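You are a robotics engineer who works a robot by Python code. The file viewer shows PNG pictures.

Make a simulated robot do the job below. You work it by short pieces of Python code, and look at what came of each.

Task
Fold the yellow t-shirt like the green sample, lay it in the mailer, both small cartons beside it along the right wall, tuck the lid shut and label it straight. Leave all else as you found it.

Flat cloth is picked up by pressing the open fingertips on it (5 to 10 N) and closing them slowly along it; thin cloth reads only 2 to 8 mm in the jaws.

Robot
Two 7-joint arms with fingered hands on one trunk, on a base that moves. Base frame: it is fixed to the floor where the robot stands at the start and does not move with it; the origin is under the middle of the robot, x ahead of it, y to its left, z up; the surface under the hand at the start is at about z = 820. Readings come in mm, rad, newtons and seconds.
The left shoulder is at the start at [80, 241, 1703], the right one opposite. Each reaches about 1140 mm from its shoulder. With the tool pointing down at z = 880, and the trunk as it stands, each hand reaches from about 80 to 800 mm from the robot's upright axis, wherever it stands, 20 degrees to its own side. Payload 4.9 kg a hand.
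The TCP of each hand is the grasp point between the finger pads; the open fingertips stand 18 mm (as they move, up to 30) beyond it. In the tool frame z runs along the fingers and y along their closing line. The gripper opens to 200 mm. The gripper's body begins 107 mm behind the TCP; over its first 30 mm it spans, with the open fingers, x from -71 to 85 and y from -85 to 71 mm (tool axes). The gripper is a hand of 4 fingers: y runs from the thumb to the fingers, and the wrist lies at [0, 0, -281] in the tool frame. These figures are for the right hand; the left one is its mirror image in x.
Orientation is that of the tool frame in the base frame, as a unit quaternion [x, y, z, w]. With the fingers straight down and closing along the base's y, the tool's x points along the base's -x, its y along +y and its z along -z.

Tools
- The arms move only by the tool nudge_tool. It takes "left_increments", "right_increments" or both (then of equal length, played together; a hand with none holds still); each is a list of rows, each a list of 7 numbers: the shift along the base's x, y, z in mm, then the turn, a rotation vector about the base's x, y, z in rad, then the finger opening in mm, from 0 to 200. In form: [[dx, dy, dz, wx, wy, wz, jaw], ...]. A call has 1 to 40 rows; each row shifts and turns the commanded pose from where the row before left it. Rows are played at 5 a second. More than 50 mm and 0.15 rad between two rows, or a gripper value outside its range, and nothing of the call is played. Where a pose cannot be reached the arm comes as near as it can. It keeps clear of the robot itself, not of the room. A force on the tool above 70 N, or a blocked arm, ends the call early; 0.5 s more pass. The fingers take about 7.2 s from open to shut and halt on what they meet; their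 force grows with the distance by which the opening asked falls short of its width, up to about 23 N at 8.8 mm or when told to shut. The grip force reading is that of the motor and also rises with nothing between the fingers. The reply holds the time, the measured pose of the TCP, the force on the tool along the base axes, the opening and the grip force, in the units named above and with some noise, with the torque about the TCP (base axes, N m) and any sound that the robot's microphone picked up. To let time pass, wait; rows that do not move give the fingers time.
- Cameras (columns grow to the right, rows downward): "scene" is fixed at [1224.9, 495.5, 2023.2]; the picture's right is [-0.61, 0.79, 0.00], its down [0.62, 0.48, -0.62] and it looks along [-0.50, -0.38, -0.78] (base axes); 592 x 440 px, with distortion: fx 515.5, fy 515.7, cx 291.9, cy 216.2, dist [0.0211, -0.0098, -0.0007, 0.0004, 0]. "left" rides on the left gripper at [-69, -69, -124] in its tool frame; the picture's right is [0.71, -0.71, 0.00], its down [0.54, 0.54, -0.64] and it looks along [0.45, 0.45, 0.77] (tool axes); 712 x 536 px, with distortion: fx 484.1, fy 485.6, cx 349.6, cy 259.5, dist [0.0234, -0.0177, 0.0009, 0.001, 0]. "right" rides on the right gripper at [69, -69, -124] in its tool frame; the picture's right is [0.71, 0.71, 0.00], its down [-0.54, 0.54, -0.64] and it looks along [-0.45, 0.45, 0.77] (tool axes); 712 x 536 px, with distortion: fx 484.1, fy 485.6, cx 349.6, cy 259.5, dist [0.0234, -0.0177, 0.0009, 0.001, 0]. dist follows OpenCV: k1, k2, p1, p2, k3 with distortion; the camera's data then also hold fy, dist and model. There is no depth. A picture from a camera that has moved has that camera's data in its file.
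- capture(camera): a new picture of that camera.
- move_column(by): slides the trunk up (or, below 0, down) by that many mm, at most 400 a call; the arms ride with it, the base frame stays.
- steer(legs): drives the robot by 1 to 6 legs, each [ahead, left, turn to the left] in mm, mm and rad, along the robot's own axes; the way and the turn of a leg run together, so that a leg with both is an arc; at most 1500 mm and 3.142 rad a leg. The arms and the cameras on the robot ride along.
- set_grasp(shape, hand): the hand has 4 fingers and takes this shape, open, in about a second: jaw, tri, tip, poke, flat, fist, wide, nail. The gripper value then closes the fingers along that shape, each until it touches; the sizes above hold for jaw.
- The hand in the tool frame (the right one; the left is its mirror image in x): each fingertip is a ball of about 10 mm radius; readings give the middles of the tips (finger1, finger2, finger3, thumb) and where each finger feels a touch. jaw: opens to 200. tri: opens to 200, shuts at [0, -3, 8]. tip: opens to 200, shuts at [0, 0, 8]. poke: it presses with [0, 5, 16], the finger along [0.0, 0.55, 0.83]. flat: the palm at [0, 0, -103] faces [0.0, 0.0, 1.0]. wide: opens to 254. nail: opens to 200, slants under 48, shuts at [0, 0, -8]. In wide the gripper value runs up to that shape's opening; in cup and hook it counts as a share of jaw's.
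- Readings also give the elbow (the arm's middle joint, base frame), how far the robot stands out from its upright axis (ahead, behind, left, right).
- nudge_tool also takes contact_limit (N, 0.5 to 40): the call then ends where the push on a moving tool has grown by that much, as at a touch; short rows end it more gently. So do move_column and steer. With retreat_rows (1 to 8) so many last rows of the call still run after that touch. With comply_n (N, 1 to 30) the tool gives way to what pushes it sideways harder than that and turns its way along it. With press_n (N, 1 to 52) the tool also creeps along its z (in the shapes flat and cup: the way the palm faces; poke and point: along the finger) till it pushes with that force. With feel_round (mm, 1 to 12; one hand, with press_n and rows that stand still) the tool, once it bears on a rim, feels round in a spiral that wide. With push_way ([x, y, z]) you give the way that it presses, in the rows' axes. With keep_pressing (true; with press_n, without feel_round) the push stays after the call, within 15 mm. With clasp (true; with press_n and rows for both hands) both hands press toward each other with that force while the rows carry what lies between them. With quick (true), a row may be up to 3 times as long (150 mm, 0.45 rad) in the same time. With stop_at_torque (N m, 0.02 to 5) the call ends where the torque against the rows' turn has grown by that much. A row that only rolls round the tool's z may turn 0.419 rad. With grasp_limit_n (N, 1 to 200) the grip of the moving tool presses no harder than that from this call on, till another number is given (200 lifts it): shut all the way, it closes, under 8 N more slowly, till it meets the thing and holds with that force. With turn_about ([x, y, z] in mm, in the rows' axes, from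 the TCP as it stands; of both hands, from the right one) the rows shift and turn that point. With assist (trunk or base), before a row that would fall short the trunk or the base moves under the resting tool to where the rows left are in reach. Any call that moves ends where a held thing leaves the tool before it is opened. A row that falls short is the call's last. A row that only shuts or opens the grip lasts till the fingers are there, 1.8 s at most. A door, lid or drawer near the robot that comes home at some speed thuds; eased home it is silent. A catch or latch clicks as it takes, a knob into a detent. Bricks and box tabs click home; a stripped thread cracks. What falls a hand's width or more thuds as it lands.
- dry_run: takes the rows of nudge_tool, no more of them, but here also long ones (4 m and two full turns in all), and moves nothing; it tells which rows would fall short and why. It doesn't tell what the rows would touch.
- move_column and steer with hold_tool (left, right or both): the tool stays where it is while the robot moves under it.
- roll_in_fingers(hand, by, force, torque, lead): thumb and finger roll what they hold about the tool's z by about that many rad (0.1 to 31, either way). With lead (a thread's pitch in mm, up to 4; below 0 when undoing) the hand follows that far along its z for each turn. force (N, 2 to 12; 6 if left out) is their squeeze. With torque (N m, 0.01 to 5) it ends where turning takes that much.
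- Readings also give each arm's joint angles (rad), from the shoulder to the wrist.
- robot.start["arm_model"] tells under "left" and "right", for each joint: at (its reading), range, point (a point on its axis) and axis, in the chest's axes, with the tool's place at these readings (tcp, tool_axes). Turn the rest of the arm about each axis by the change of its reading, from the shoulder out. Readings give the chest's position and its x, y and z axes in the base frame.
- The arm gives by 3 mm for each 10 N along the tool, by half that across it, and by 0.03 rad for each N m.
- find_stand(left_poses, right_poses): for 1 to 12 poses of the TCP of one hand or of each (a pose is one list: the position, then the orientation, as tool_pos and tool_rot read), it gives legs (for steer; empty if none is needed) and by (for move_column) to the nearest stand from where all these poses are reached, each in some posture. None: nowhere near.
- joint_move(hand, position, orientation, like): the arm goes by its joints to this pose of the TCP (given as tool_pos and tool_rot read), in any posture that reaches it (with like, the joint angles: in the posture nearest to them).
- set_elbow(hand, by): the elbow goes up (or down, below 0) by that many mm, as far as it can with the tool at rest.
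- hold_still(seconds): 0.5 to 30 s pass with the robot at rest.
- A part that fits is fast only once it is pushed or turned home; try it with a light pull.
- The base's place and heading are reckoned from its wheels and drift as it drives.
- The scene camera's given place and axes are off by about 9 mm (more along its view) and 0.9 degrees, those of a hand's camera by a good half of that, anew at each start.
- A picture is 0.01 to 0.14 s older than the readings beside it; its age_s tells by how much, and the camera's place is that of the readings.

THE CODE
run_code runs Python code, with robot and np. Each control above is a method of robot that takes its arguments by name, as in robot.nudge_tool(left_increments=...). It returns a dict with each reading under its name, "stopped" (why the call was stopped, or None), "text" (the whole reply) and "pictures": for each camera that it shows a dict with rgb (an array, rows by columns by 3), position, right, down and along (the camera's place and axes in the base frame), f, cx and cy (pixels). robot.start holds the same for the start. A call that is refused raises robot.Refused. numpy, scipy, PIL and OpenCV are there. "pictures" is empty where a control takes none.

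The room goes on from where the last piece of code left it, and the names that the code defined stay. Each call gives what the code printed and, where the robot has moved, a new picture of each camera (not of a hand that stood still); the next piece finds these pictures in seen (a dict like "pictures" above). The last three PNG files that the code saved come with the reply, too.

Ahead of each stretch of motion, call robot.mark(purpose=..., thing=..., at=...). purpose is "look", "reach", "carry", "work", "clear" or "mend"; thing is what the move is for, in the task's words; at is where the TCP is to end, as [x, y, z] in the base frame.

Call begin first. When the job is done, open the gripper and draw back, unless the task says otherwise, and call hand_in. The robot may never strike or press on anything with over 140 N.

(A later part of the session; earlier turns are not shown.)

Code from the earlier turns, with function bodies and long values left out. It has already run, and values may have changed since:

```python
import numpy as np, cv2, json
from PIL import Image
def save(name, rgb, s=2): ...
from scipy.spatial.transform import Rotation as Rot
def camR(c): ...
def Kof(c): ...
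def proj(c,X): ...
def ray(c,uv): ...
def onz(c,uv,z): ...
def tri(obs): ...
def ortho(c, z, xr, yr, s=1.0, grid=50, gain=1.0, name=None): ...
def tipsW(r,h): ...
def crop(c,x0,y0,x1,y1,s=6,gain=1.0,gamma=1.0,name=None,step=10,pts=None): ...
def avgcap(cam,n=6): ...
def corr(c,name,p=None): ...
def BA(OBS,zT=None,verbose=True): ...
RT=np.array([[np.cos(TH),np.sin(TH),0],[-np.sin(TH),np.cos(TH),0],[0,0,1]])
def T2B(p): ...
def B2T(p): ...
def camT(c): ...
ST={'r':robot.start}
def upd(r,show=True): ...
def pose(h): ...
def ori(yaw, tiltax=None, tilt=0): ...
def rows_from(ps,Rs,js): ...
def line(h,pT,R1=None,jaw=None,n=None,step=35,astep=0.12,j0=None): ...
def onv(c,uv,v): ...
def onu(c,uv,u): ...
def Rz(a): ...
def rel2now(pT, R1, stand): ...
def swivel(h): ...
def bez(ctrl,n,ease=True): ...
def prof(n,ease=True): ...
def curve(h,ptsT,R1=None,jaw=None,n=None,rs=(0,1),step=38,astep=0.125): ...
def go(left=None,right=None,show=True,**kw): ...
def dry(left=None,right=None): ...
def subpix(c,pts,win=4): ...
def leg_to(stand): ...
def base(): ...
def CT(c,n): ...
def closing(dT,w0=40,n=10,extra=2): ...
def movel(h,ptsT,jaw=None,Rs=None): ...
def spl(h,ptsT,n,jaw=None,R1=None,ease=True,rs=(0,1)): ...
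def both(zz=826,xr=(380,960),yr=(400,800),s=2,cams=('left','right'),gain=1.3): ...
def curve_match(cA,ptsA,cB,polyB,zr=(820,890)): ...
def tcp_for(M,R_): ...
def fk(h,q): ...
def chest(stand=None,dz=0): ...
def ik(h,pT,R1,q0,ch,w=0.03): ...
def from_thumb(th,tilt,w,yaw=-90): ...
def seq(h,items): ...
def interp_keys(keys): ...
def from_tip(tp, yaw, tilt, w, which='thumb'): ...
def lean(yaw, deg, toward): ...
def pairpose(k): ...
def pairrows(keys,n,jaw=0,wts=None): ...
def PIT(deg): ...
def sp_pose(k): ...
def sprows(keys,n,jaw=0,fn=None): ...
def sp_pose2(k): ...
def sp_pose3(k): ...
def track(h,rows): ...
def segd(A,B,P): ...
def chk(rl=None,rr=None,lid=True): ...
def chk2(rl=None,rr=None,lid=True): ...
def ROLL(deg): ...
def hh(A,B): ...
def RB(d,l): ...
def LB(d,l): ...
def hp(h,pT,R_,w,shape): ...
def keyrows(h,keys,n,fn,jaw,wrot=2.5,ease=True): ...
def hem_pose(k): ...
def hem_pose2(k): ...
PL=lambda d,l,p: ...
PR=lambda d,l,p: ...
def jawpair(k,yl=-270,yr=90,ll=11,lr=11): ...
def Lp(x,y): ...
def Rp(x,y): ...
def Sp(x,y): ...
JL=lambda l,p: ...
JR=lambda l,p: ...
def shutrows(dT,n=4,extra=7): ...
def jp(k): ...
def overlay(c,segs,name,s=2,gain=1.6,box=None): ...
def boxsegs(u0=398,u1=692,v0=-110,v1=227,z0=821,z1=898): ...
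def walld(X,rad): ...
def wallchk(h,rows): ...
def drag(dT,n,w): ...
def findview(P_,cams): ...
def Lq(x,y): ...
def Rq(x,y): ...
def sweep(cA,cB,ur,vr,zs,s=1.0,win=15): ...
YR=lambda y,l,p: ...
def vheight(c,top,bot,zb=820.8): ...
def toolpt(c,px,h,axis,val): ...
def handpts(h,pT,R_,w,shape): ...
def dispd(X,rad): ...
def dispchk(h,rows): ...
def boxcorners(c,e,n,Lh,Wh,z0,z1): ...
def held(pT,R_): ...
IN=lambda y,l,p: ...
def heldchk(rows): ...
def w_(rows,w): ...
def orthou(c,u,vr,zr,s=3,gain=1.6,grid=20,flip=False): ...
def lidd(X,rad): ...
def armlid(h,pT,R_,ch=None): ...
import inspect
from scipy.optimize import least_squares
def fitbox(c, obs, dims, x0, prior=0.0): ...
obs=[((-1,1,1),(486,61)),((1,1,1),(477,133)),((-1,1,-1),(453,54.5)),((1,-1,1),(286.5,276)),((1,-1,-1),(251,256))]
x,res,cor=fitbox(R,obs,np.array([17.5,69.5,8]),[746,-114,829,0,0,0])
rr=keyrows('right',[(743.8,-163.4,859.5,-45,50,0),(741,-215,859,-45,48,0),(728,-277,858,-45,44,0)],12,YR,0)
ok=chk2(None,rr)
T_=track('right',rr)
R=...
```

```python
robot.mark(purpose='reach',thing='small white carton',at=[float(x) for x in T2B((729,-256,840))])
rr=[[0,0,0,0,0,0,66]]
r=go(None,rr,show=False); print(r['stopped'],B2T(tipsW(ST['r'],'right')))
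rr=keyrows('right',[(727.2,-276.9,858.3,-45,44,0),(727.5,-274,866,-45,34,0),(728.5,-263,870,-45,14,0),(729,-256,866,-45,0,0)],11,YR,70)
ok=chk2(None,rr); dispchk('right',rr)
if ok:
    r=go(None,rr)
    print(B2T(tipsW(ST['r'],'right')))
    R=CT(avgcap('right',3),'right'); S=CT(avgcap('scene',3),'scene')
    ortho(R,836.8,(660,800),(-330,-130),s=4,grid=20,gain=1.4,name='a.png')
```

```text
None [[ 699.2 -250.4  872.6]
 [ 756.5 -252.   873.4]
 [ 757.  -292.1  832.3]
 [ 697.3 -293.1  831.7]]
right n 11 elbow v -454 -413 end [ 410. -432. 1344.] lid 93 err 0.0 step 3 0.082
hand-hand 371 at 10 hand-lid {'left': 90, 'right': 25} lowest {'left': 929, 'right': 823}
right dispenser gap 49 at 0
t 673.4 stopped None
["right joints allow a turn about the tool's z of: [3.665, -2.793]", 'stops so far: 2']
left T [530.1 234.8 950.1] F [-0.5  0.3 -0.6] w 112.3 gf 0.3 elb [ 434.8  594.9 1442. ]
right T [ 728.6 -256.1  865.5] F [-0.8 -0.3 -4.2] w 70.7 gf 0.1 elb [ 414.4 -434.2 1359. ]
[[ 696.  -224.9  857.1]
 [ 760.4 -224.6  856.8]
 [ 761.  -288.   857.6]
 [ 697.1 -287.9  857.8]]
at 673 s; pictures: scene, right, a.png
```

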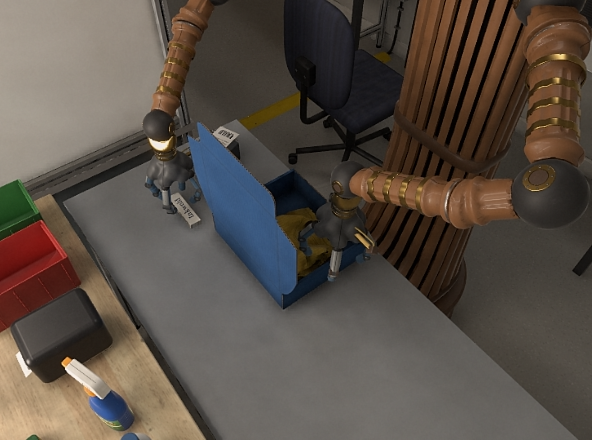

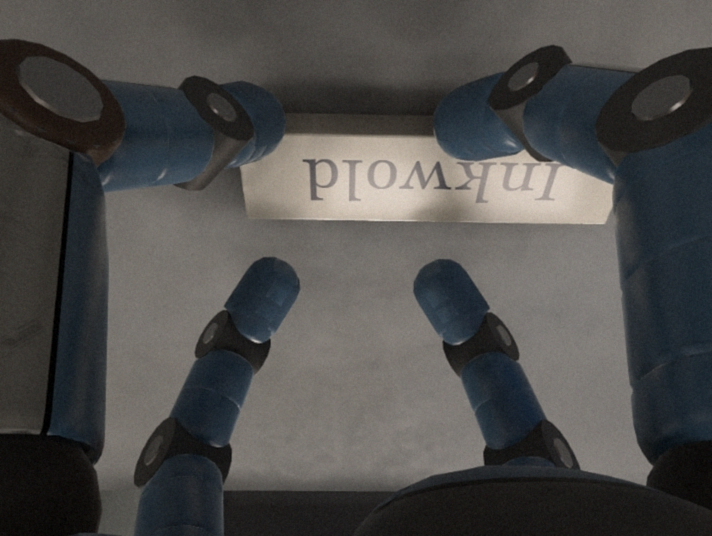

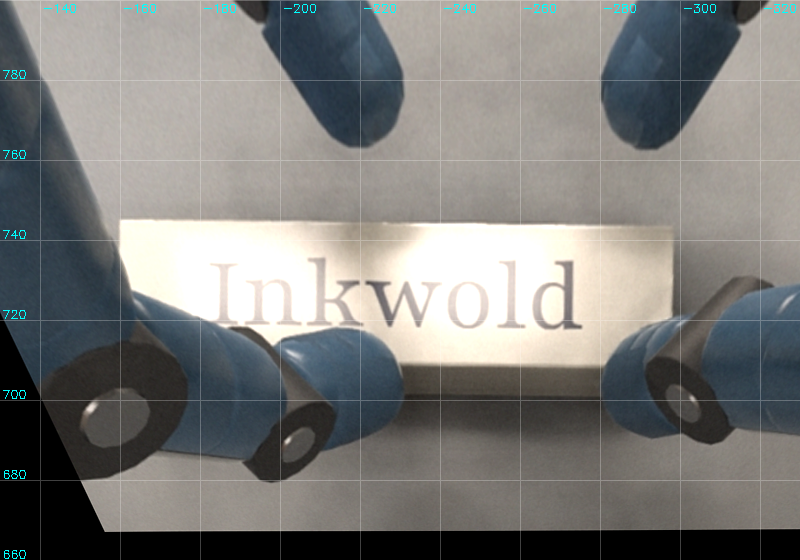

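```python
rr=keyrows('right',[(728.6,-256.1,865.5,-45,0,0),(726.8,-253.5,853,-45.3,0,0),(726.5,-253,840.6,-45.5,0,0)],5,YR,[70,70,70,66,62])
rr+=[[0,0,0,0,0,0,0],[0,0,0,0,0,0,0]]
r=go(None,rr,grasp_limit_n=12)
print(B2T(tipsW(ST['r'],'right'))); print([l for l in r['text'].split('\n') if 'touch' in l])
R=CT(avgcap('right',3),'right')
ortho(R,836.8,(660,800),(-330,-130),s=4,grid=20,gain=1.4,name='a.png')
```

```text
t 676.2 stopped None
["right joints allow a turn about the tool's z of: [3.491, -2.793]", 'stops so far: 2']
left T [530.1 234.8 950.1] F [-0.5  0.3 -0.8] w 112.3 gf 0.0 elb [ 434.8  594.9 1442. ]
right T [ 727.1 -253.4  840.6] F [-0.7  0.4 -2.3] w 55.1 gf 12.0 elb [ 413.  -424.2 1343. ]
[[ 702.8 -234.3  834.8]
 [ 752.5 -233.4  833.2]
 [ 752.6 -273.2  835. ]
 [ 703.4 -277.5  834.7]]
['right_touch: [[26.7, 0.5, 6.0], [0.8, 27.1, 5.8], [-27.1, -0.6, 6.4], [-4.6, -29.4, 5.8]]']
at 676 s; pictures: scene, right, a.png
```

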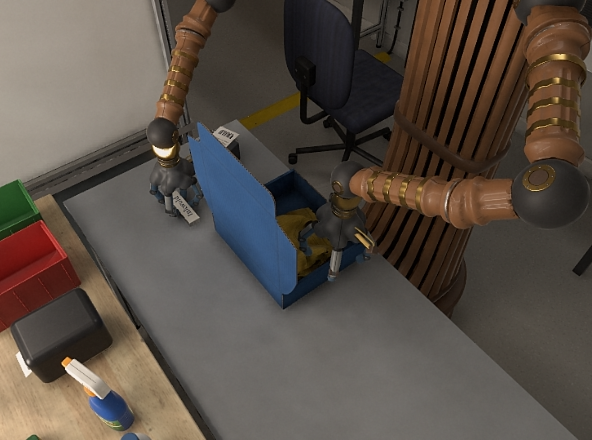

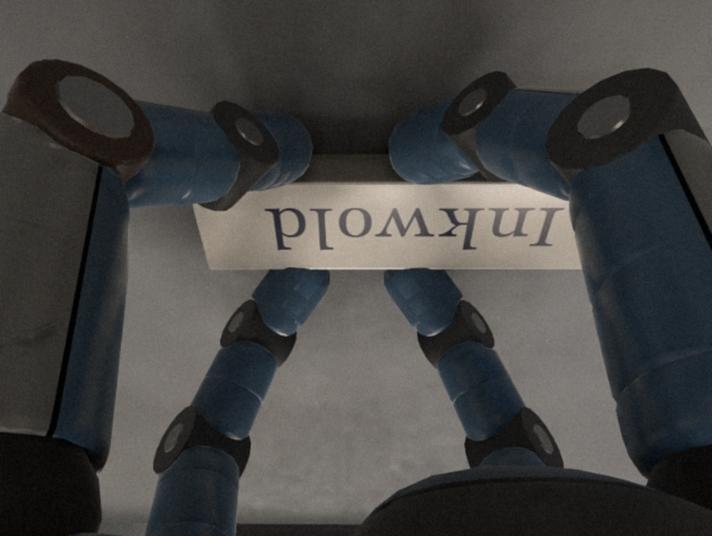

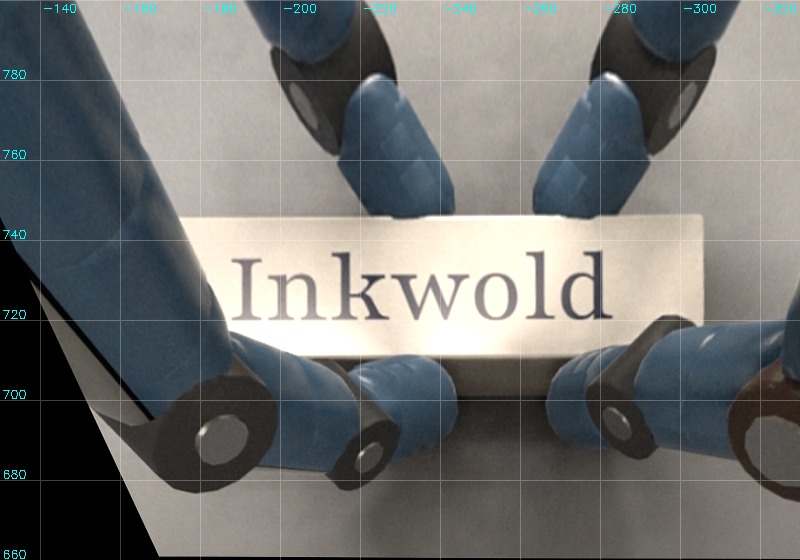

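```python
p,R_=pose('right'); pT=B2T(p)
Cw=boxcorners(np.array([728.6,-236.3]),np.array([0,1.]),np.array([1.,0]),69.2,17.5,822,838)
INH=R_.inv().apply((Cw-pT)@RT.T)
print(np.round(held(pT,R_),1))
for z in (853,851,849): print(z,np.round(held((518,-60.5,z),IN(44.5,29,0)),1).tolist())
keys=[(727.1,-253.4,840.6,-45.5,0,0),(722,-258,885,-45.5,0,0),(685,-260,935,-43,0,0),(625,-235,958,-20,0,0),(565,-150,965,20,10,0),(525,-75,955,42,24,0),(518,-58,920,44.5,29,0)]
rr=keyrows('right',keys,26,IN,0)
ok=chk2(None,rr); heldchk(rr); wallchk('right',rr); dispchk('right',rr); print(ok)
```

```text
[[ 746.1 -167.1  822. ]
 [ 746.1 -167.1  838. ]
 [ 711.1 -167.1  822. ]
 [ 711.1 -167.1  838. ]
 [ 746.1 -305.5  822. ]
 [ 746.1 -305.5  838. ]
 [ 711.1 -305.5  822. ]
 [ 711.1 -305.5  838. ]]
853 [[431.7, -52.3, 827.8], [431.8, -44.6, 841.8], [431.5, -83.0, 844.8], [431.6, -75.2, 858.8], [570.1, -53.2, 827.3], [570.2, -45.5, 841.3], [569.9, -83.8, 844.3], [570.0, -76.1, 858.3]]
851 [[431.7, -52.3, 825.8], [431.8, -44.6, 839.8], [431.5, -83.0, 842.8], [431.6, -75.2, 856.8], [570.1, -53.2, 825.3], [570.2, -45.5, 839.3], [569.9, -83.8, 842.3], [570.0, -76.1, 856.3]]
849 [[431.7, -52.3, 823.8], [431.8, -44.6, 837.8], [431.5, -83.0, 840.8], [431.6, -75.2, 854.8], [570.1, -53.2, 823.3], [570.2, -45.5, 837.3], [569.9, -83.8, 840.3], [570.0, -76.1, 854.3]]
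right n 26 elbow v -506 -256 end [ 523. -256. 1412.] lid 87 err 0.0 step 22 0.11
hand-hand 61 at 25 hand-lid {'left': 90, 'right': 12} lowest {'left': 929, 'right': 832}
held gap 26 25
right wall gap 30 at 25 end 30
right dispenser gap 75 at 10
True
at 676 s; pictures: scene
```

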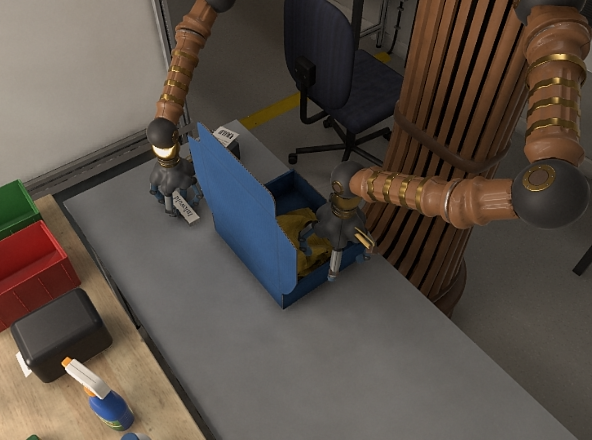

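```python
keys=[(727.1,-253.4,840.6,-45.5,0,0),(720,-260,885,-45.5,0,0),(682,-263,932,-44,0,0),(620,-236,956,-20,0,0),(562,-150,965,20,10,0),(524,-75,955,42,24,0),(518,-58,920,44.5,29,0)]
rr=keyrows('right',keys,26,IN,0)
ok=chk2(None,rr); g=heldchk(rr)
T_=track('right',rr); E=np.array([t[2] for t in T_]); i=E[:,1].argmin(); print(i,np.round(E[i]))
if ok and g>10 and (E[i][0]<470 or E[i][1]>-480):
    robot.mark(purpose='carry',thing='small white carton',at=[float(x) for x in T2B((518,-60.5,850))])
    r=go(None,rr)
    print(B2T(tipsW(ST['r'],'right'))); print([l for l in r['text'].split('\n') if 'touch' in l])
    R=CT(avgcap('right',3),'right'); L=CT(avgcap('left',3),'left')
    save('a.png',np.clip(R['rgb']*1.8,0,255),1.5); save('b.png',np.clip(L['rgb']*1.8,0,255),1.5)
```

```text
right n 26 elbow v -508 -255 end [ 524. -255. 1412.] lid 91 err 0.0 step 22 0.113
hand-hand 61 at 25 hand-lid {'left': 90, 'right': 16} lowest {'left': 929, 'right': 832}
held gap 26 25
10 [ 373. -508. 1430.]
t 682.4 stopped None
["right joints allow a turn about the tool's z of: [4.014, -2.443]", 'stops so far: 2']
left T [530.1 236.  949.9] F [-1.1  1.4 -0.3] w 112.3 gf 0.1 elb [ 434.8  594.9 1442. ]
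right T [518.4 -57.6 920.3] F [-0.9  0.6 -3.3] w 55.6 gf 12.6 elb [ 522.8 -255.9 1417. ]
[[498.  -81.2 926.5]
 [498.6 -38.7 902.3]
 [538.8 -39.1 903.7]
 [542.3 -81.5 926.5]]
['right_touch: [[26.4, 2.9, 6.4], [1.2, 27.0, 6.1], [-26.8, -2.1, 5.9], [-5.5, -28.7, 5.6]]']
at 682 s; pictures: scene, right, a.png, b.png
```

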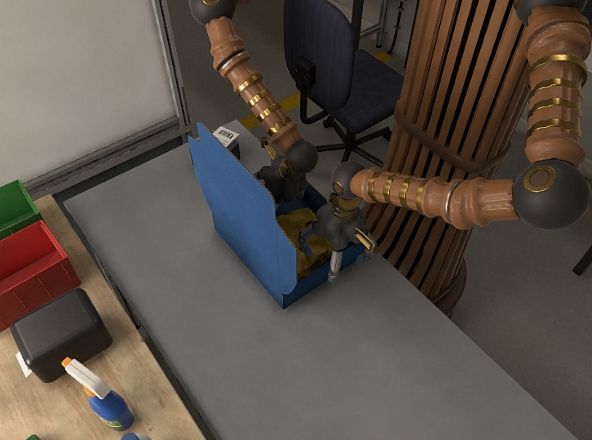

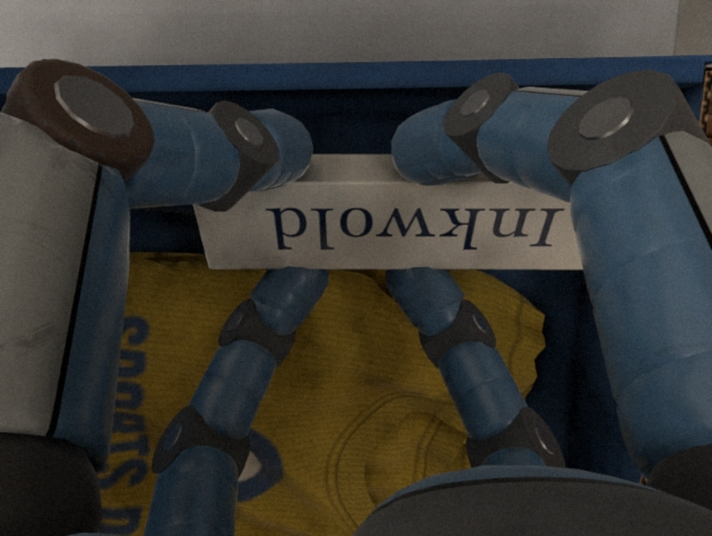

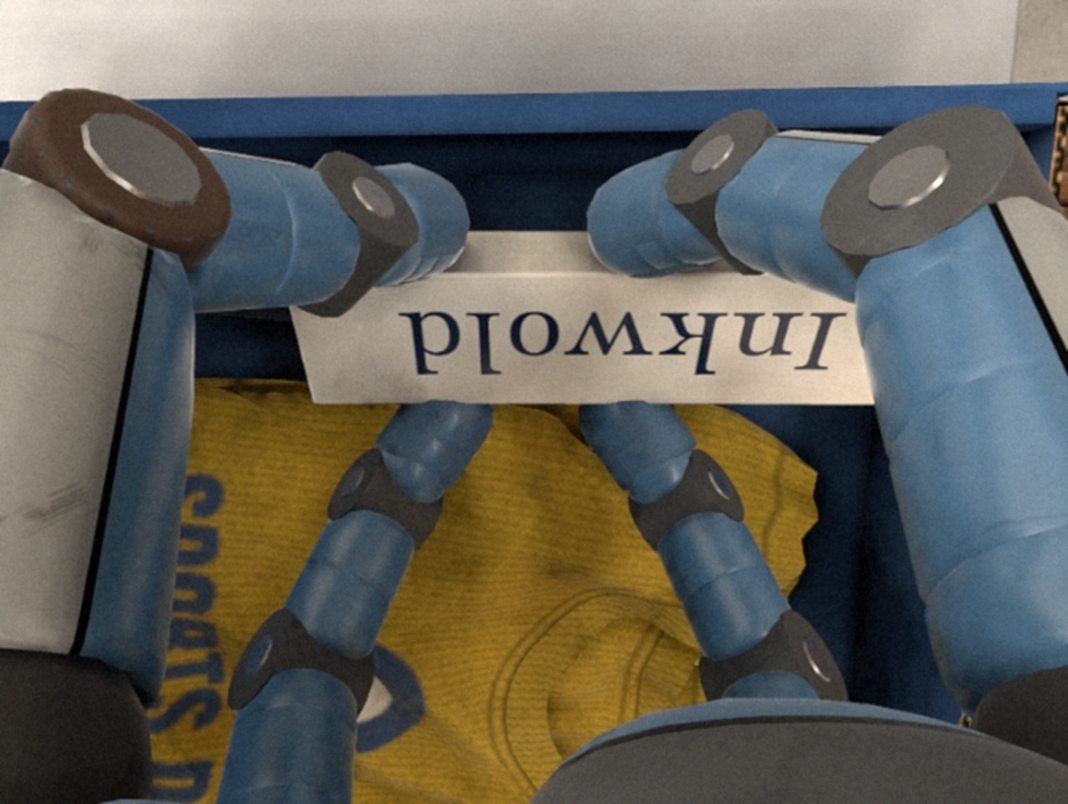

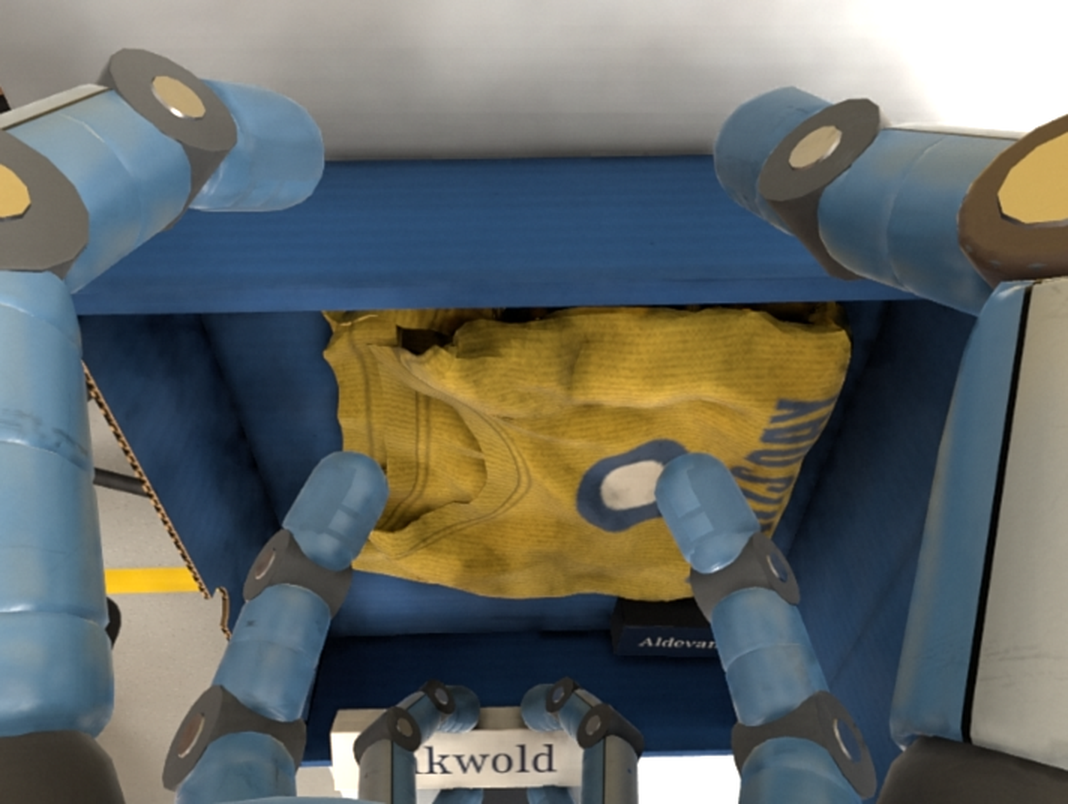

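```python
for px in [(135,252),(205,255),(350,272),(400,272),(490,272)]: print(px,np.round(onz(R,px,838),1))
rr=keyrows('right',[(518.4,-57.6,920.3,44.5,29,0),(518,-59,885,44.7,29,0),(518,-61,852,45,29,0)],10,IN,0)
ok=chk2(None,rr); g=heldchk(rr); w=wallchk('right',w_(rr,56)); wallchk('right',w_(rr,62))
```

```text
(135, 252) [[629.6 -37.3 838. ]]
(205, 255) [[594.8 -35.4 838. ]]
(350, 272) [[522.5 -25.8 838. ]]
(400, 272) [[497.4 -25.5 838. ]]
(490, 272) [[452.4 -25.  838. ]]
right n 10 elbow v -251 -236 end [ 513. -236. 1372.] lid 170 err 0.0 step 8 0.009
hand-hand 48 at 9 hand-lid {'left': 90, 'right': 113} lowest {'left': 928, 'right': 832}
held gap 20 8
right wall gap 3 at 7 end 3
right wall gap 1 at 8 end 1
at 682 s; pictures: scene
```

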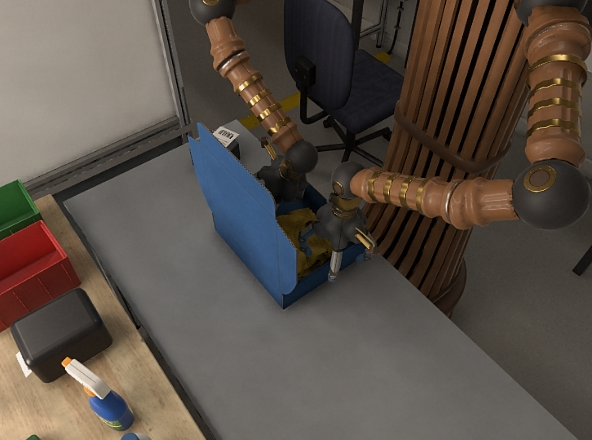

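```python
rr=keyrows('right',[(518.4,-57.6,920.3,44.5,29,0),(518,-59,885,44.7,29,0),(518,-60.5,852.5,45,29,0)],10,IN,0)
r=go(None,rr)
print(B2T(tipsW(ST['r'],'right'))); print([l for l in r['text'].split('\n') if 'touch' in l])
if r['stopped'] is None:
    robot.mark(purpose='clear',thing='small white carton',at=[float(x) for x in T2B((518,-56,935))])
    r=go(None,[[0,0,0,0,0,0,59],[0,0,0,0,0,0,59]])
    print(B2T(tipsW(ST['r'],'right'))); print([l for l in r['text'].split('\n') if 'touch' in l])
R=CT(avgcap('right',3),'right'); L=CT(avgcap('left',3),'left')
save('a.png',np.clip(R['rgb']*1.8,0,255),1.5); save('b.png',np.clip(L['rgb']*1.8,0,255),1.5)
```

```text
t 684.9 stopped None
["right joints allow a turn about the tool's z of: [4.712, -2.269]", 'stops so far: 2']
left T [530.1 235.8 950. ] F [-0.5  0.7  0.3] w 112.3 gf 0.1 elb [ 434.8  594.9 1442. ]
right T [518.3 -61.1 853. ] F [-1.7  0.3 -2. ] w 53.8 gf 12.1 elb [ 502.9 -250.5 1360. ]
[[499.3 -85.9 859.4]
 [497.5 -42.  835.4]
 [536.3 -40.9 835. ]
 [543.  -85.3 859.2]]
['right_touch: [[25.8, 1.5, 5.9], [1.1, 27.0, 5.9], [-27.1, -0.1, 5.8], [-5.5, -28.9, 7.0]]']
t 686.2 stopped None
["right joints allow a turn about the tool's z of: [4.712, -2.269]", 'stops so far: 2']
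left T [530.  235.9 949.9] F [-0.4  0.8  0.4] w 112.3 gf 0.1 elb [ 434.8  594.9 1442. ]
right T [518.2 -60.6 853.9] F [-1.5  0.8  1.5] w 59.5 gf 0.0 elb [ 502.9 -250.5 1360. ]
[[488.3 -88.8 860.1]
 [489.5 -39.7 833.7]
 [548.3 -40.7 834.5]
 [545.7 -88.4 860.5]]
['right_touch: [[67.2, -5.4, -4.7], [-3.7, 37.7, 18.3], [-37.9, 3.7, 19.0], -]']
at 686 s; pictures: scene, right, a.png, b.png
```

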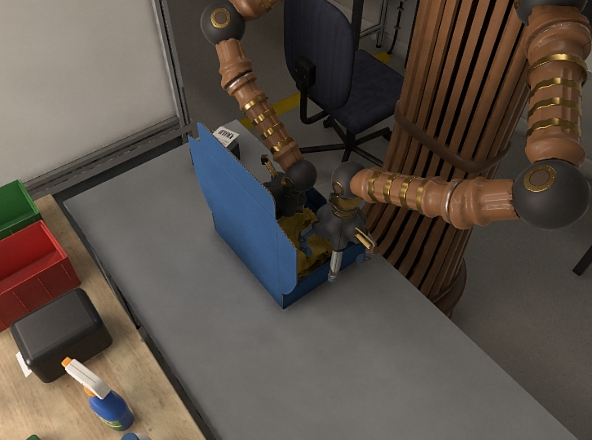

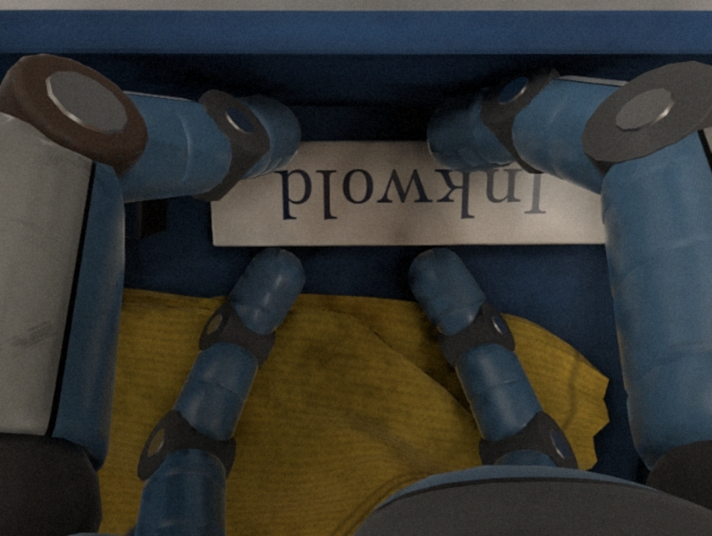

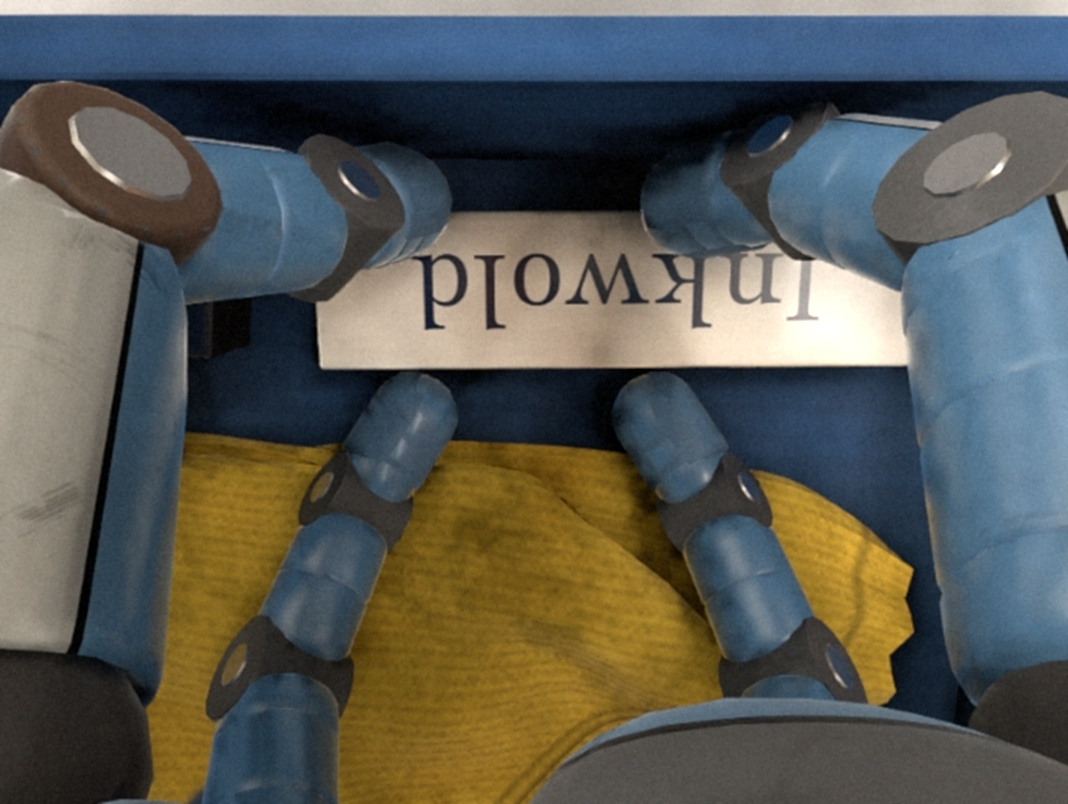

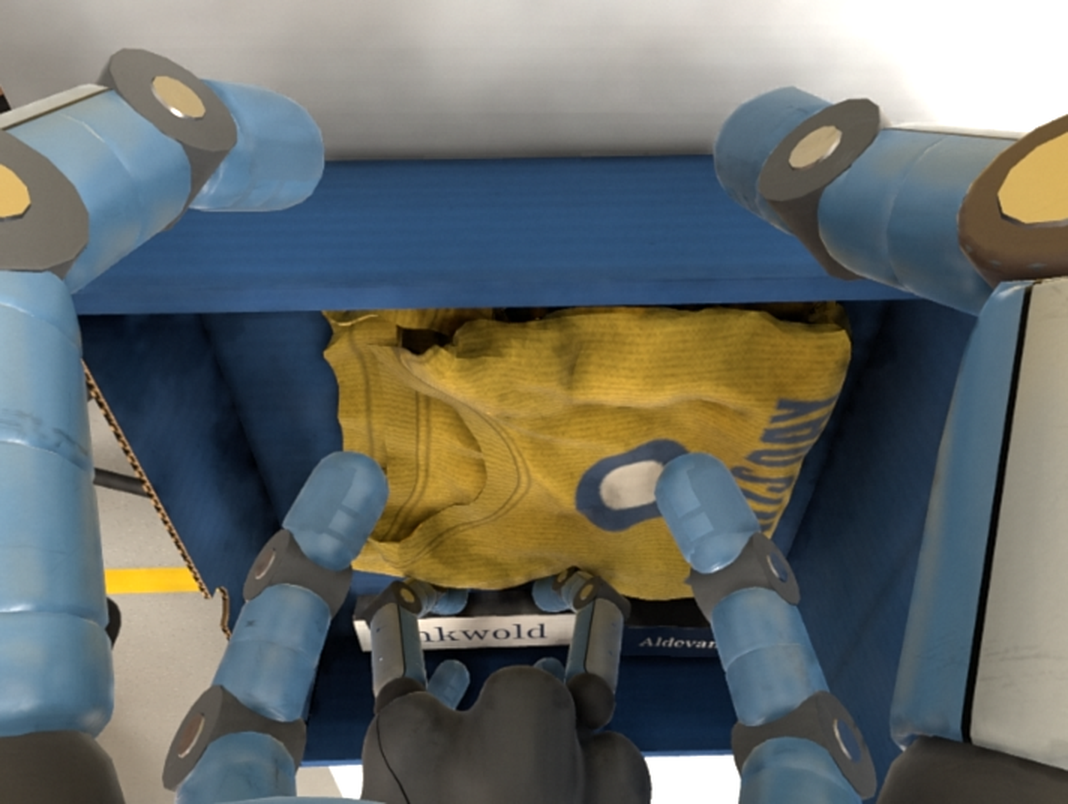

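```python
R126=R; L126=L
for px in [(214,246),(400,245),(604,244),(300,141),(430,141)]: print(px,np.round(onz(R,px,839),1))
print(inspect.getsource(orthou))
S=CT(avgcap('scene',10),'scene'); S126=S
orthou(S,694,(-220,320),(800,1290),s=2.2,grid=50,gain=1.5,name='a.png')
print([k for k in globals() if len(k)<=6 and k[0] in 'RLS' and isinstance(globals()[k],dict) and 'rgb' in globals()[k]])
for j in robot.start['arm_model']['left']['joints'] if 'joints' in robot.start['arm_model']['left'] else []: print(j['range'])
print(robot.start['arm_model']['left'] if 'joints' not in robot.start['arm_model']['left'] else '')
for px in [(345,152),(292,160),(385,135),(325,122)]: print(px,np.round(onz(S,px,30),0))
```

```text
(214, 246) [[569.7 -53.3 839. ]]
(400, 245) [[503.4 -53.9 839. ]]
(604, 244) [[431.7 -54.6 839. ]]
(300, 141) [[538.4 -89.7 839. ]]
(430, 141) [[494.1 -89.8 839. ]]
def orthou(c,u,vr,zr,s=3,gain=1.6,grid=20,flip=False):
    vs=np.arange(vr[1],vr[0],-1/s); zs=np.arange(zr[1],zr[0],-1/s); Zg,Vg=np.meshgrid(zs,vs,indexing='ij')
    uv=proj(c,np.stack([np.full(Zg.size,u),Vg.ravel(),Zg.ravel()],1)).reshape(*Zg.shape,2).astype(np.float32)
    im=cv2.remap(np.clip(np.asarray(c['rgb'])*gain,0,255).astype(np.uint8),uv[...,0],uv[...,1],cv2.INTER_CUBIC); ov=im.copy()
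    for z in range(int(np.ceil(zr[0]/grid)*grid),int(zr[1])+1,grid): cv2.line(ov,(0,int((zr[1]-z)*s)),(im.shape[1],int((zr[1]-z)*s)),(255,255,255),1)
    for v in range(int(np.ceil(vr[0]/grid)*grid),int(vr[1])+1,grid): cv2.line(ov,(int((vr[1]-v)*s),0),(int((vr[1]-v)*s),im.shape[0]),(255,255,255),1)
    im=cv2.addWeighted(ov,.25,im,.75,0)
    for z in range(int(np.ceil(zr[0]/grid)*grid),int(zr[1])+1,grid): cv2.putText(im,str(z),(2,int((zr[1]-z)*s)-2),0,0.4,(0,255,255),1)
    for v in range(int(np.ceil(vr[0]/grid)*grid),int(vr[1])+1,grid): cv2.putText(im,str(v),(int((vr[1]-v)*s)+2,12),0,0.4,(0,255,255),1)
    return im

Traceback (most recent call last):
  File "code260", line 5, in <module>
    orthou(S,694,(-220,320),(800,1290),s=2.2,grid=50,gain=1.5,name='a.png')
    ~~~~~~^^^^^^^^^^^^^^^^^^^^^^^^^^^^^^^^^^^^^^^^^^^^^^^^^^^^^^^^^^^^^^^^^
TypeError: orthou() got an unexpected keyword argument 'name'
at 686 s; pictures: none, as the robot has not moved
```

```python
Image.fromarray(orthou(S,694,(-220,320),(800,1290),s=2.2,grid=50,gain=1.5)).save('a.png')
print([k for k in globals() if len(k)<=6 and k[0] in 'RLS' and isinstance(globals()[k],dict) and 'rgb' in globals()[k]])
am=robot.start['arm_model']['left']
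print(am)
for px in [(345,152),(292,160),(385,135),(325,122)]: print(px,np.round(onz(S,px,30),0))
crop(S,180,110,330,320,s=5,gain=1.6,name='b.png')
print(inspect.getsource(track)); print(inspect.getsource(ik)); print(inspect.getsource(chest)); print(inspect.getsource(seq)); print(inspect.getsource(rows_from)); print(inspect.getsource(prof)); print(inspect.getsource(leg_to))
```

```text
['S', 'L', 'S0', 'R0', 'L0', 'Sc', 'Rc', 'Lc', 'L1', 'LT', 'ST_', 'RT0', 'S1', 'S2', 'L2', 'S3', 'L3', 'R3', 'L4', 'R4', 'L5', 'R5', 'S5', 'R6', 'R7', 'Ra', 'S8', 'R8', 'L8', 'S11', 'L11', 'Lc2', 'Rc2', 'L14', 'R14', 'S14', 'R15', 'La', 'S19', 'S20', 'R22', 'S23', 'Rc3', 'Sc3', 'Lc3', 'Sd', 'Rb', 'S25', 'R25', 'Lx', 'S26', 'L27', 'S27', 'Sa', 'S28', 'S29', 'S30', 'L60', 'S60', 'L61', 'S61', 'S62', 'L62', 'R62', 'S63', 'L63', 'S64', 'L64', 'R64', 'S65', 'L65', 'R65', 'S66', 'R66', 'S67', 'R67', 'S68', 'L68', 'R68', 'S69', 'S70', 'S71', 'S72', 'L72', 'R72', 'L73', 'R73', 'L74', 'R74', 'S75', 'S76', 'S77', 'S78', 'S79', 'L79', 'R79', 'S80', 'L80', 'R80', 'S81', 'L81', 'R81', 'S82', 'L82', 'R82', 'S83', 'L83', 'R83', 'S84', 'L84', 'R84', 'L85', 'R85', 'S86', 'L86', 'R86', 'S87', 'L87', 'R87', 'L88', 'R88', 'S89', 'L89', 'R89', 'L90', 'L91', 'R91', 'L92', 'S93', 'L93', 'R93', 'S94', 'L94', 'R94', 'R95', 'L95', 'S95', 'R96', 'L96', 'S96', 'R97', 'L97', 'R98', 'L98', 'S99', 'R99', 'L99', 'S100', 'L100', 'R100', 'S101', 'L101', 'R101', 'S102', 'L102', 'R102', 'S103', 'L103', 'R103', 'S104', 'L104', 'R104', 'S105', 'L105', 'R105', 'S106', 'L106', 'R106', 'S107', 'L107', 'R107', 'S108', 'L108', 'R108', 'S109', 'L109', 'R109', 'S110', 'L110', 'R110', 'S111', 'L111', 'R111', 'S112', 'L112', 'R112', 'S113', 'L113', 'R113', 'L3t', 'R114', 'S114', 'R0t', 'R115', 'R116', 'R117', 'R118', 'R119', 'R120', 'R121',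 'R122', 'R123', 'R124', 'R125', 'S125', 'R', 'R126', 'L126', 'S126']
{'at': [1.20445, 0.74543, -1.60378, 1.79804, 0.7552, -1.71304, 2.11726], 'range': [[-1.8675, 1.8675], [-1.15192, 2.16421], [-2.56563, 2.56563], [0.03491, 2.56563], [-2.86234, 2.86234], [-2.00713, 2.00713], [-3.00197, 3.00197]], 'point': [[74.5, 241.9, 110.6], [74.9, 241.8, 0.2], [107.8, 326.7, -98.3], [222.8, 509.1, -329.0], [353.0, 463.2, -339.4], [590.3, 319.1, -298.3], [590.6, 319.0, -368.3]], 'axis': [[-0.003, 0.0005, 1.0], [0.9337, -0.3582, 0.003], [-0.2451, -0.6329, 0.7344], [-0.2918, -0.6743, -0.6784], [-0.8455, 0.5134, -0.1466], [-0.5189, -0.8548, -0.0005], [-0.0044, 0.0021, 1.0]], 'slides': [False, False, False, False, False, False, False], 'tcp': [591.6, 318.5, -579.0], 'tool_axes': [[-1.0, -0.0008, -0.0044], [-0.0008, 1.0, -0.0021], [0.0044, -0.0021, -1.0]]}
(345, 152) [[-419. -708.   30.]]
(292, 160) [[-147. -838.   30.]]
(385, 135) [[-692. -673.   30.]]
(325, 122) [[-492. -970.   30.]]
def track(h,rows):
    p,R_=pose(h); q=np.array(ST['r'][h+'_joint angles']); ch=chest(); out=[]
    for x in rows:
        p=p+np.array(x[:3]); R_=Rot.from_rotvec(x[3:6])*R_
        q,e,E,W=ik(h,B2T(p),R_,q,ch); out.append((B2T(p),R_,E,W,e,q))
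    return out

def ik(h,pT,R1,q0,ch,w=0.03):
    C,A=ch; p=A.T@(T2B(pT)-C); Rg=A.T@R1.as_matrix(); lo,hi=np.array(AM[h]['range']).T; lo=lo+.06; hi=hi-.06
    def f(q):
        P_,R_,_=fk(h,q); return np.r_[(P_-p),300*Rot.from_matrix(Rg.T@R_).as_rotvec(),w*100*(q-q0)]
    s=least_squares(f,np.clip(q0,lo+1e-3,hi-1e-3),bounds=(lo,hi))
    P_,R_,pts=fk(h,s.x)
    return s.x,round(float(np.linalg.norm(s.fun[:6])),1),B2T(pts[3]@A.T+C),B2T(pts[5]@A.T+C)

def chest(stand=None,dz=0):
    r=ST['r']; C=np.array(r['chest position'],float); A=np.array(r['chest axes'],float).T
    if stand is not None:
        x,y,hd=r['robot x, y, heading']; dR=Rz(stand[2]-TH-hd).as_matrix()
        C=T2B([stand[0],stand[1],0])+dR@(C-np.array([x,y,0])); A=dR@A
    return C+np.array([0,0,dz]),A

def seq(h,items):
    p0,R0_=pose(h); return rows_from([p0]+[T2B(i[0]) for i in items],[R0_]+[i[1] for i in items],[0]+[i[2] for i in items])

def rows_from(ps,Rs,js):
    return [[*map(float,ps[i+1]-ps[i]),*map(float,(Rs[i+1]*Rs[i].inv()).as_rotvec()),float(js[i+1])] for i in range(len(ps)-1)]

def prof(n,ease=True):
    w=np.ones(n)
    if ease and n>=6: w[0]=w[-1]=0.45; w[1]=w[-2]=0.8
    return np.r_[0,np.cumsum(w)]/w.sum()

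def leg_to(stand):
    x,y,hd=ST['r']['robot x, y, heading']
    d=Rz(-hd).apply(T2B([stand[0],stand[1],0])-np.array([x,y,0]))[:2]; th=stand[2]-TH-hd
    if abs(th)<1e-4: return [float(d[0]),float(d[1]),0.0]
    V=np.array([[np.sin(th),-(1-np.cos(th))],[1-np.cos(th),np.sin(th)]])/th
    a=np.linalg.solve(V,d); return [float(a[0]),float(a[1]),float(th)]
at 686 s; pictures: a.png, b.png
```

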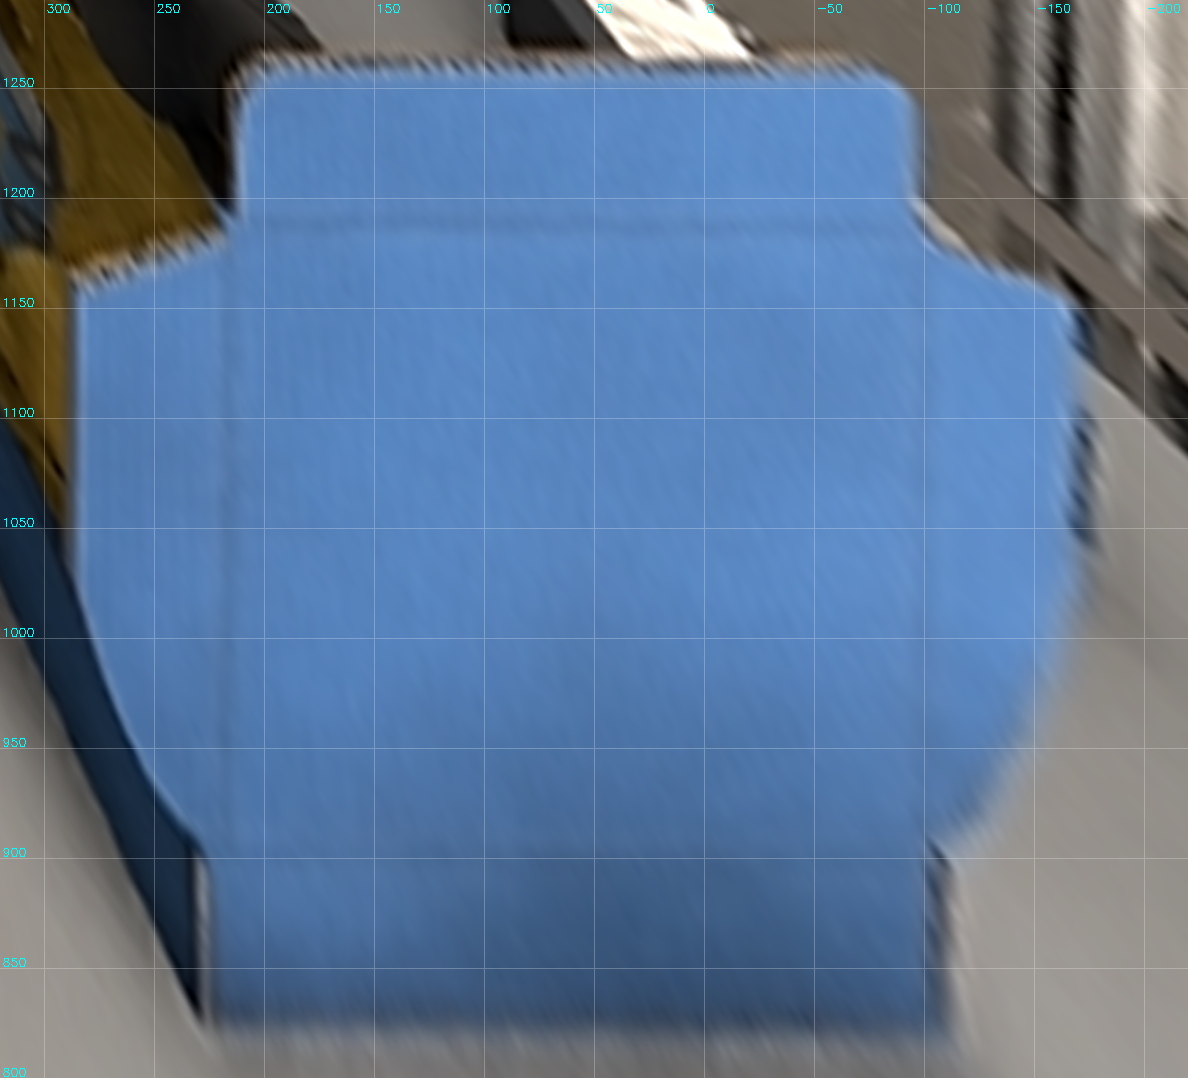

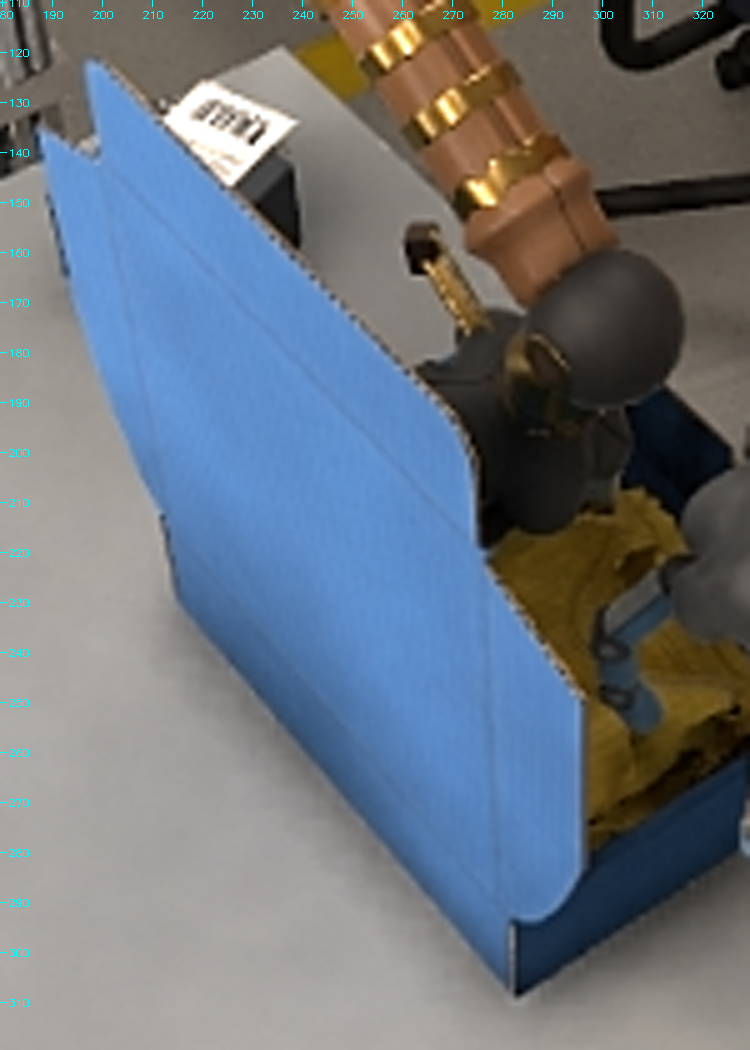

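```python
from scipy.spatial import cKDTree
HG=dict(u=690.0,z=898.0,vL=214.0,vR=-100.5,Ls=286.0)
def lidP(a,s,n,v):
    a=np.radians(a); s,n,v=np.broadcast_arrays(np.asarray(s,float),np.asarray(n,float),np.asarray(v,float))
    return np.stack([HG['u']-s*np.cos(a)-n*np.sin(a),v,HG['z']+s*np.sin(a)-n*np.cos(a)],-1)
def dustw(s): return np.minimum(np.interp(s,[0,5,16,36,61,83,123,160,286],[0,8,20,35,47,57,68,71,71]),np.interp(s,[0,260,286],[99,71,0]))
def lidcloud(a,pL,pR,ps,parts=False,step=3.0):
    s,v=np.meshgrid(np.arange(0,HG['Ls']+.1,step),np.arange(HG['vR'],HG['vL']+.1,step)); P={'lid':lidP(a,s.ravel(),0,v.ravel())}
    s,d=np.meshgrid(np.arange(0,HG['Ls']+.1,step),np.arange(0,72,step)); m=d<=dustw(s); s,d=s[m],d[m]
    P['L']=lidP(a,s,d*np.sin(np.radians(pL)),HG['vL']+d*np.cos(np.radians(pL)))
    P['R']=lidP(a,s,d*np.sin(np.radians(pR)),HG['vR']-d*np.cos(np.radians(pR)))
    d,v=np.meshgrid(np.arange(0,72.1,step),np.arange(HG['vR']+3,HG['vL']-2,step)); d,v=d.ravel(),v.ravel()
    P['T']=lidP(a,HG['Ls']+d*np.cos(np.radians(ps)),d*np.sin(np.radians(ps)),v)
    return P if parts else np.vstack(list(P.values()))
def lidgaps(h,pT,R_,w,st,shape='jaw'):
    X,rad=handpts(h,np.array(pT),R_,w,shape); out={}
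    for k,P in lidcloud(*st,parts=True).items(): out[k]=int(round((cKDTree(P).query(X)[0]-rad-1.5).min()))
    out['wall']=int(round(walld(X,rad))); return out
def lidsegs(a,pL,pR,ps):
    sg=[]; L_=HG['Ls']
    def poly(P):
        for i in range(len(P)-1): sg.append((P[i],P[i+1]))
    poly(lidP(a,[0,L_,L_,0,0],0,[HG['vR'],HG['vR'],HG['vL'],HG['vL'],HG['vR']]))
    s=np.array([0,5,16,36,61,83,123,160,260,286.]); d=dustw(s)
    poly(lidP(a,s,d*np.sin(np.radians(pL)),HG['vL']+d*np.cos(np.radians(pL))))
    poly(lidP(a,s,d*np.sin(np.radians(pR)),HG['vR']-d*np.cos(np.radians(pR))))
    d=np.array([0,71,71,0.]); poly(lidP(a,L_+d*np.cos(np.radians(ps)),d*np.sin(np.radians(ps)),[HG['vR']+3,HG['vR']+3,HG['vL']-2,HG['vL']-2]))
    return sg
def pinch(h,a,ph,s=250,d=52,e=0,ln=12):
    sg=1 if h=='left' else -1; vc=HG['vL'] if sg>0 else HG['vR']; c,sn=np.cos(np.radians(ph)),np.sin(np.radians(ph))
    p=lidP(a,s,d*sn-e*c,vc+sg*(d*c+e*sn))
    return p,PIT(90-a)*Rot.from_euler('z',sg*ph,degrees=True)*lean(-225 if sg>0 else 45,ln,(0,sg))
for h in ('left','right'):
    q=np.array(ST['r'][h+'_joint angles']); ch=chest()
    for a,ph in ((91,0),(91,30),(91,60),(90,95),(70,95),(55,95),(38,95)):
        p,R_=pinch(h,a,ph); q,e,E,W=ik(h,p,R_,q,ch)
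        print(h,a,ph,np.round(p),e,np.round(E),np.round(W),np.round(q,2),lidgaps(h,p,R_,12,(a,ph,ph,0)))
```

```text
left 91 0 [ 694.  266. 1148.] 0.1 [ 424.  624. 1503.] [ 699.  324. 1422.] [ 0.85  1.52 -1.77  1.77  1.63 -1.23 -1.46] {'lid': 29, 'L': 0, 'R': 329, 'T': 27, 'wall': 235}
left 91 30 [ 668.  259. 1148.] 0.0 [ 407.  641. 1499.] [ 644.  310. 1424.] [ 0.9   1.51 -1.78  1.94  1.45 -1.2  -0.78] {'lid': 28, 'L': 0, 'R': 309, 'T': 27, 'wall': 233}
left 91 60 [ 649.  240. 1149.] 0.0 [ 413.  633. 1482.] [ 604.  269. 1424.] [ 0.88  1.47 -1.76  2.05  1.28 -1.29 -0.1 ] {'lid': 27, 'L': 0, 'R': 286, 'T': 26, 'wall': 231}
left 90 95 [ 638.  209. 1148.] 0.0 [ 442.  594. 1454.] [ 580.  204. 1423.] [ 0.77  1.4  -1.73  2.08  1.14 -1.49  0.64] {'lid': 12, 'L': 0, 'R': 254, 'T': 9, 'wall': 230}
left 70 95 [ 556.  209. 1115.] 0.1 [ 401.  617. 1394.] [ 407.  204. 1353.] [ 0.87  1.29 -2.01  2.44  0.51 -1.59  0.96] {'lid': 12, 'L': 0, 'R': 254, 'T': 9, 'wall': 194}
left 55 95 [ 504.  209. 1073.] 0.0 [ 388.  602. 1344.] [ 299.  204. 1265.] [ 0.85  1.2  -2.38  2.49 -0.07 -1.71  1.15] {'lid': 12, 'L': 0, 'R': 254, 'T': 9, 'wall': 151}
left 38 95 [ 461.  209. 1011.] 56.6 [ 378.  533. 1258.] [ 248.  149. 1170.] [ 0.73  0.98 -2.51  2.3  -0.41 -1.93  1.2 ] {'lid': 12, 'L': 0, 'R': 254, 'T': 9, 'wall': 85}
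right 91 0 [ 694. -152. 1148.] 0.1 [ 398. -493. 1460.] [ 699. -211. 1423.] [ 0.93  1.41 -1.68  1.76  1.55 -1.35 -1.53] {'lid': 27, 'L': 329, 'R': 0, 'T': 27, 'wall': 235}
right 91 30 [ 668. -146. 1148.] 0.0 [ 373. -510. 1444.] [ 644. -196. 1424.] [ 0.99  1.37 -1.68  1.94  1.38 -1.34 -0.88] {'lid': 27, 'L': 309, 'R': 0, 'T': 27, 'wall': 233}
right 91 60 [ 649. -126. 1149.] 0.0 [ 374. -502. 1420.] [ 604. -156. 1424.] [ 0.98  1.32 -1.66  2.06  1.21 -1.44 -0.22] {'lid': 27, 'L': 286, 'R': 0, 'T': 26, 'wall': 231}
right 90 95 [ 638.  -96. 1148.] 0.0 [ 400. -463. 1383.] [ 580.  -91. 1423.] [ 0.88  1.23 -1.62  2.1   1.04 -1.64  0.5 ] {'lid': 12, 'L': 254, 'R': 0, 'T': 9, 'wall': 230}
right 70 95 [ 556.  -96. 1115.] 0.1 [ 328. -498. 1338.] [ 407.  -91. 1353.] [ 1.06  1.15 -1.98  2.46  0.44 -1.61  0.73] {'lid': 12, 'L': 254, 'R': 0, 'T': 9, 'wall': 194}
right 55 95 [ 504.  -96. 1073.] 4.4 [ 296. -501. 1310.] [ 301.  -89. 1261.] [ 1.11  1.11 -2.41  2.51 -0.17 -1.6   0.93] {'lid': 12, 'L': 254, 'R': 0, 'T': 9, 'wall': 151}
right 38 95 [ 461.  -96. 1011.] 74.3 [ 345. -428. 1266.] [ 267.  -28. 1186.] [ 0.89  1.   -2.51  2.34 -0.41 -1.84  1.11] {'lid': 12, 'L': 254, 'R': 0, 'T': 9, 'wall': 85}
at 686 s; pictures: none, as the robot has not moved
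```

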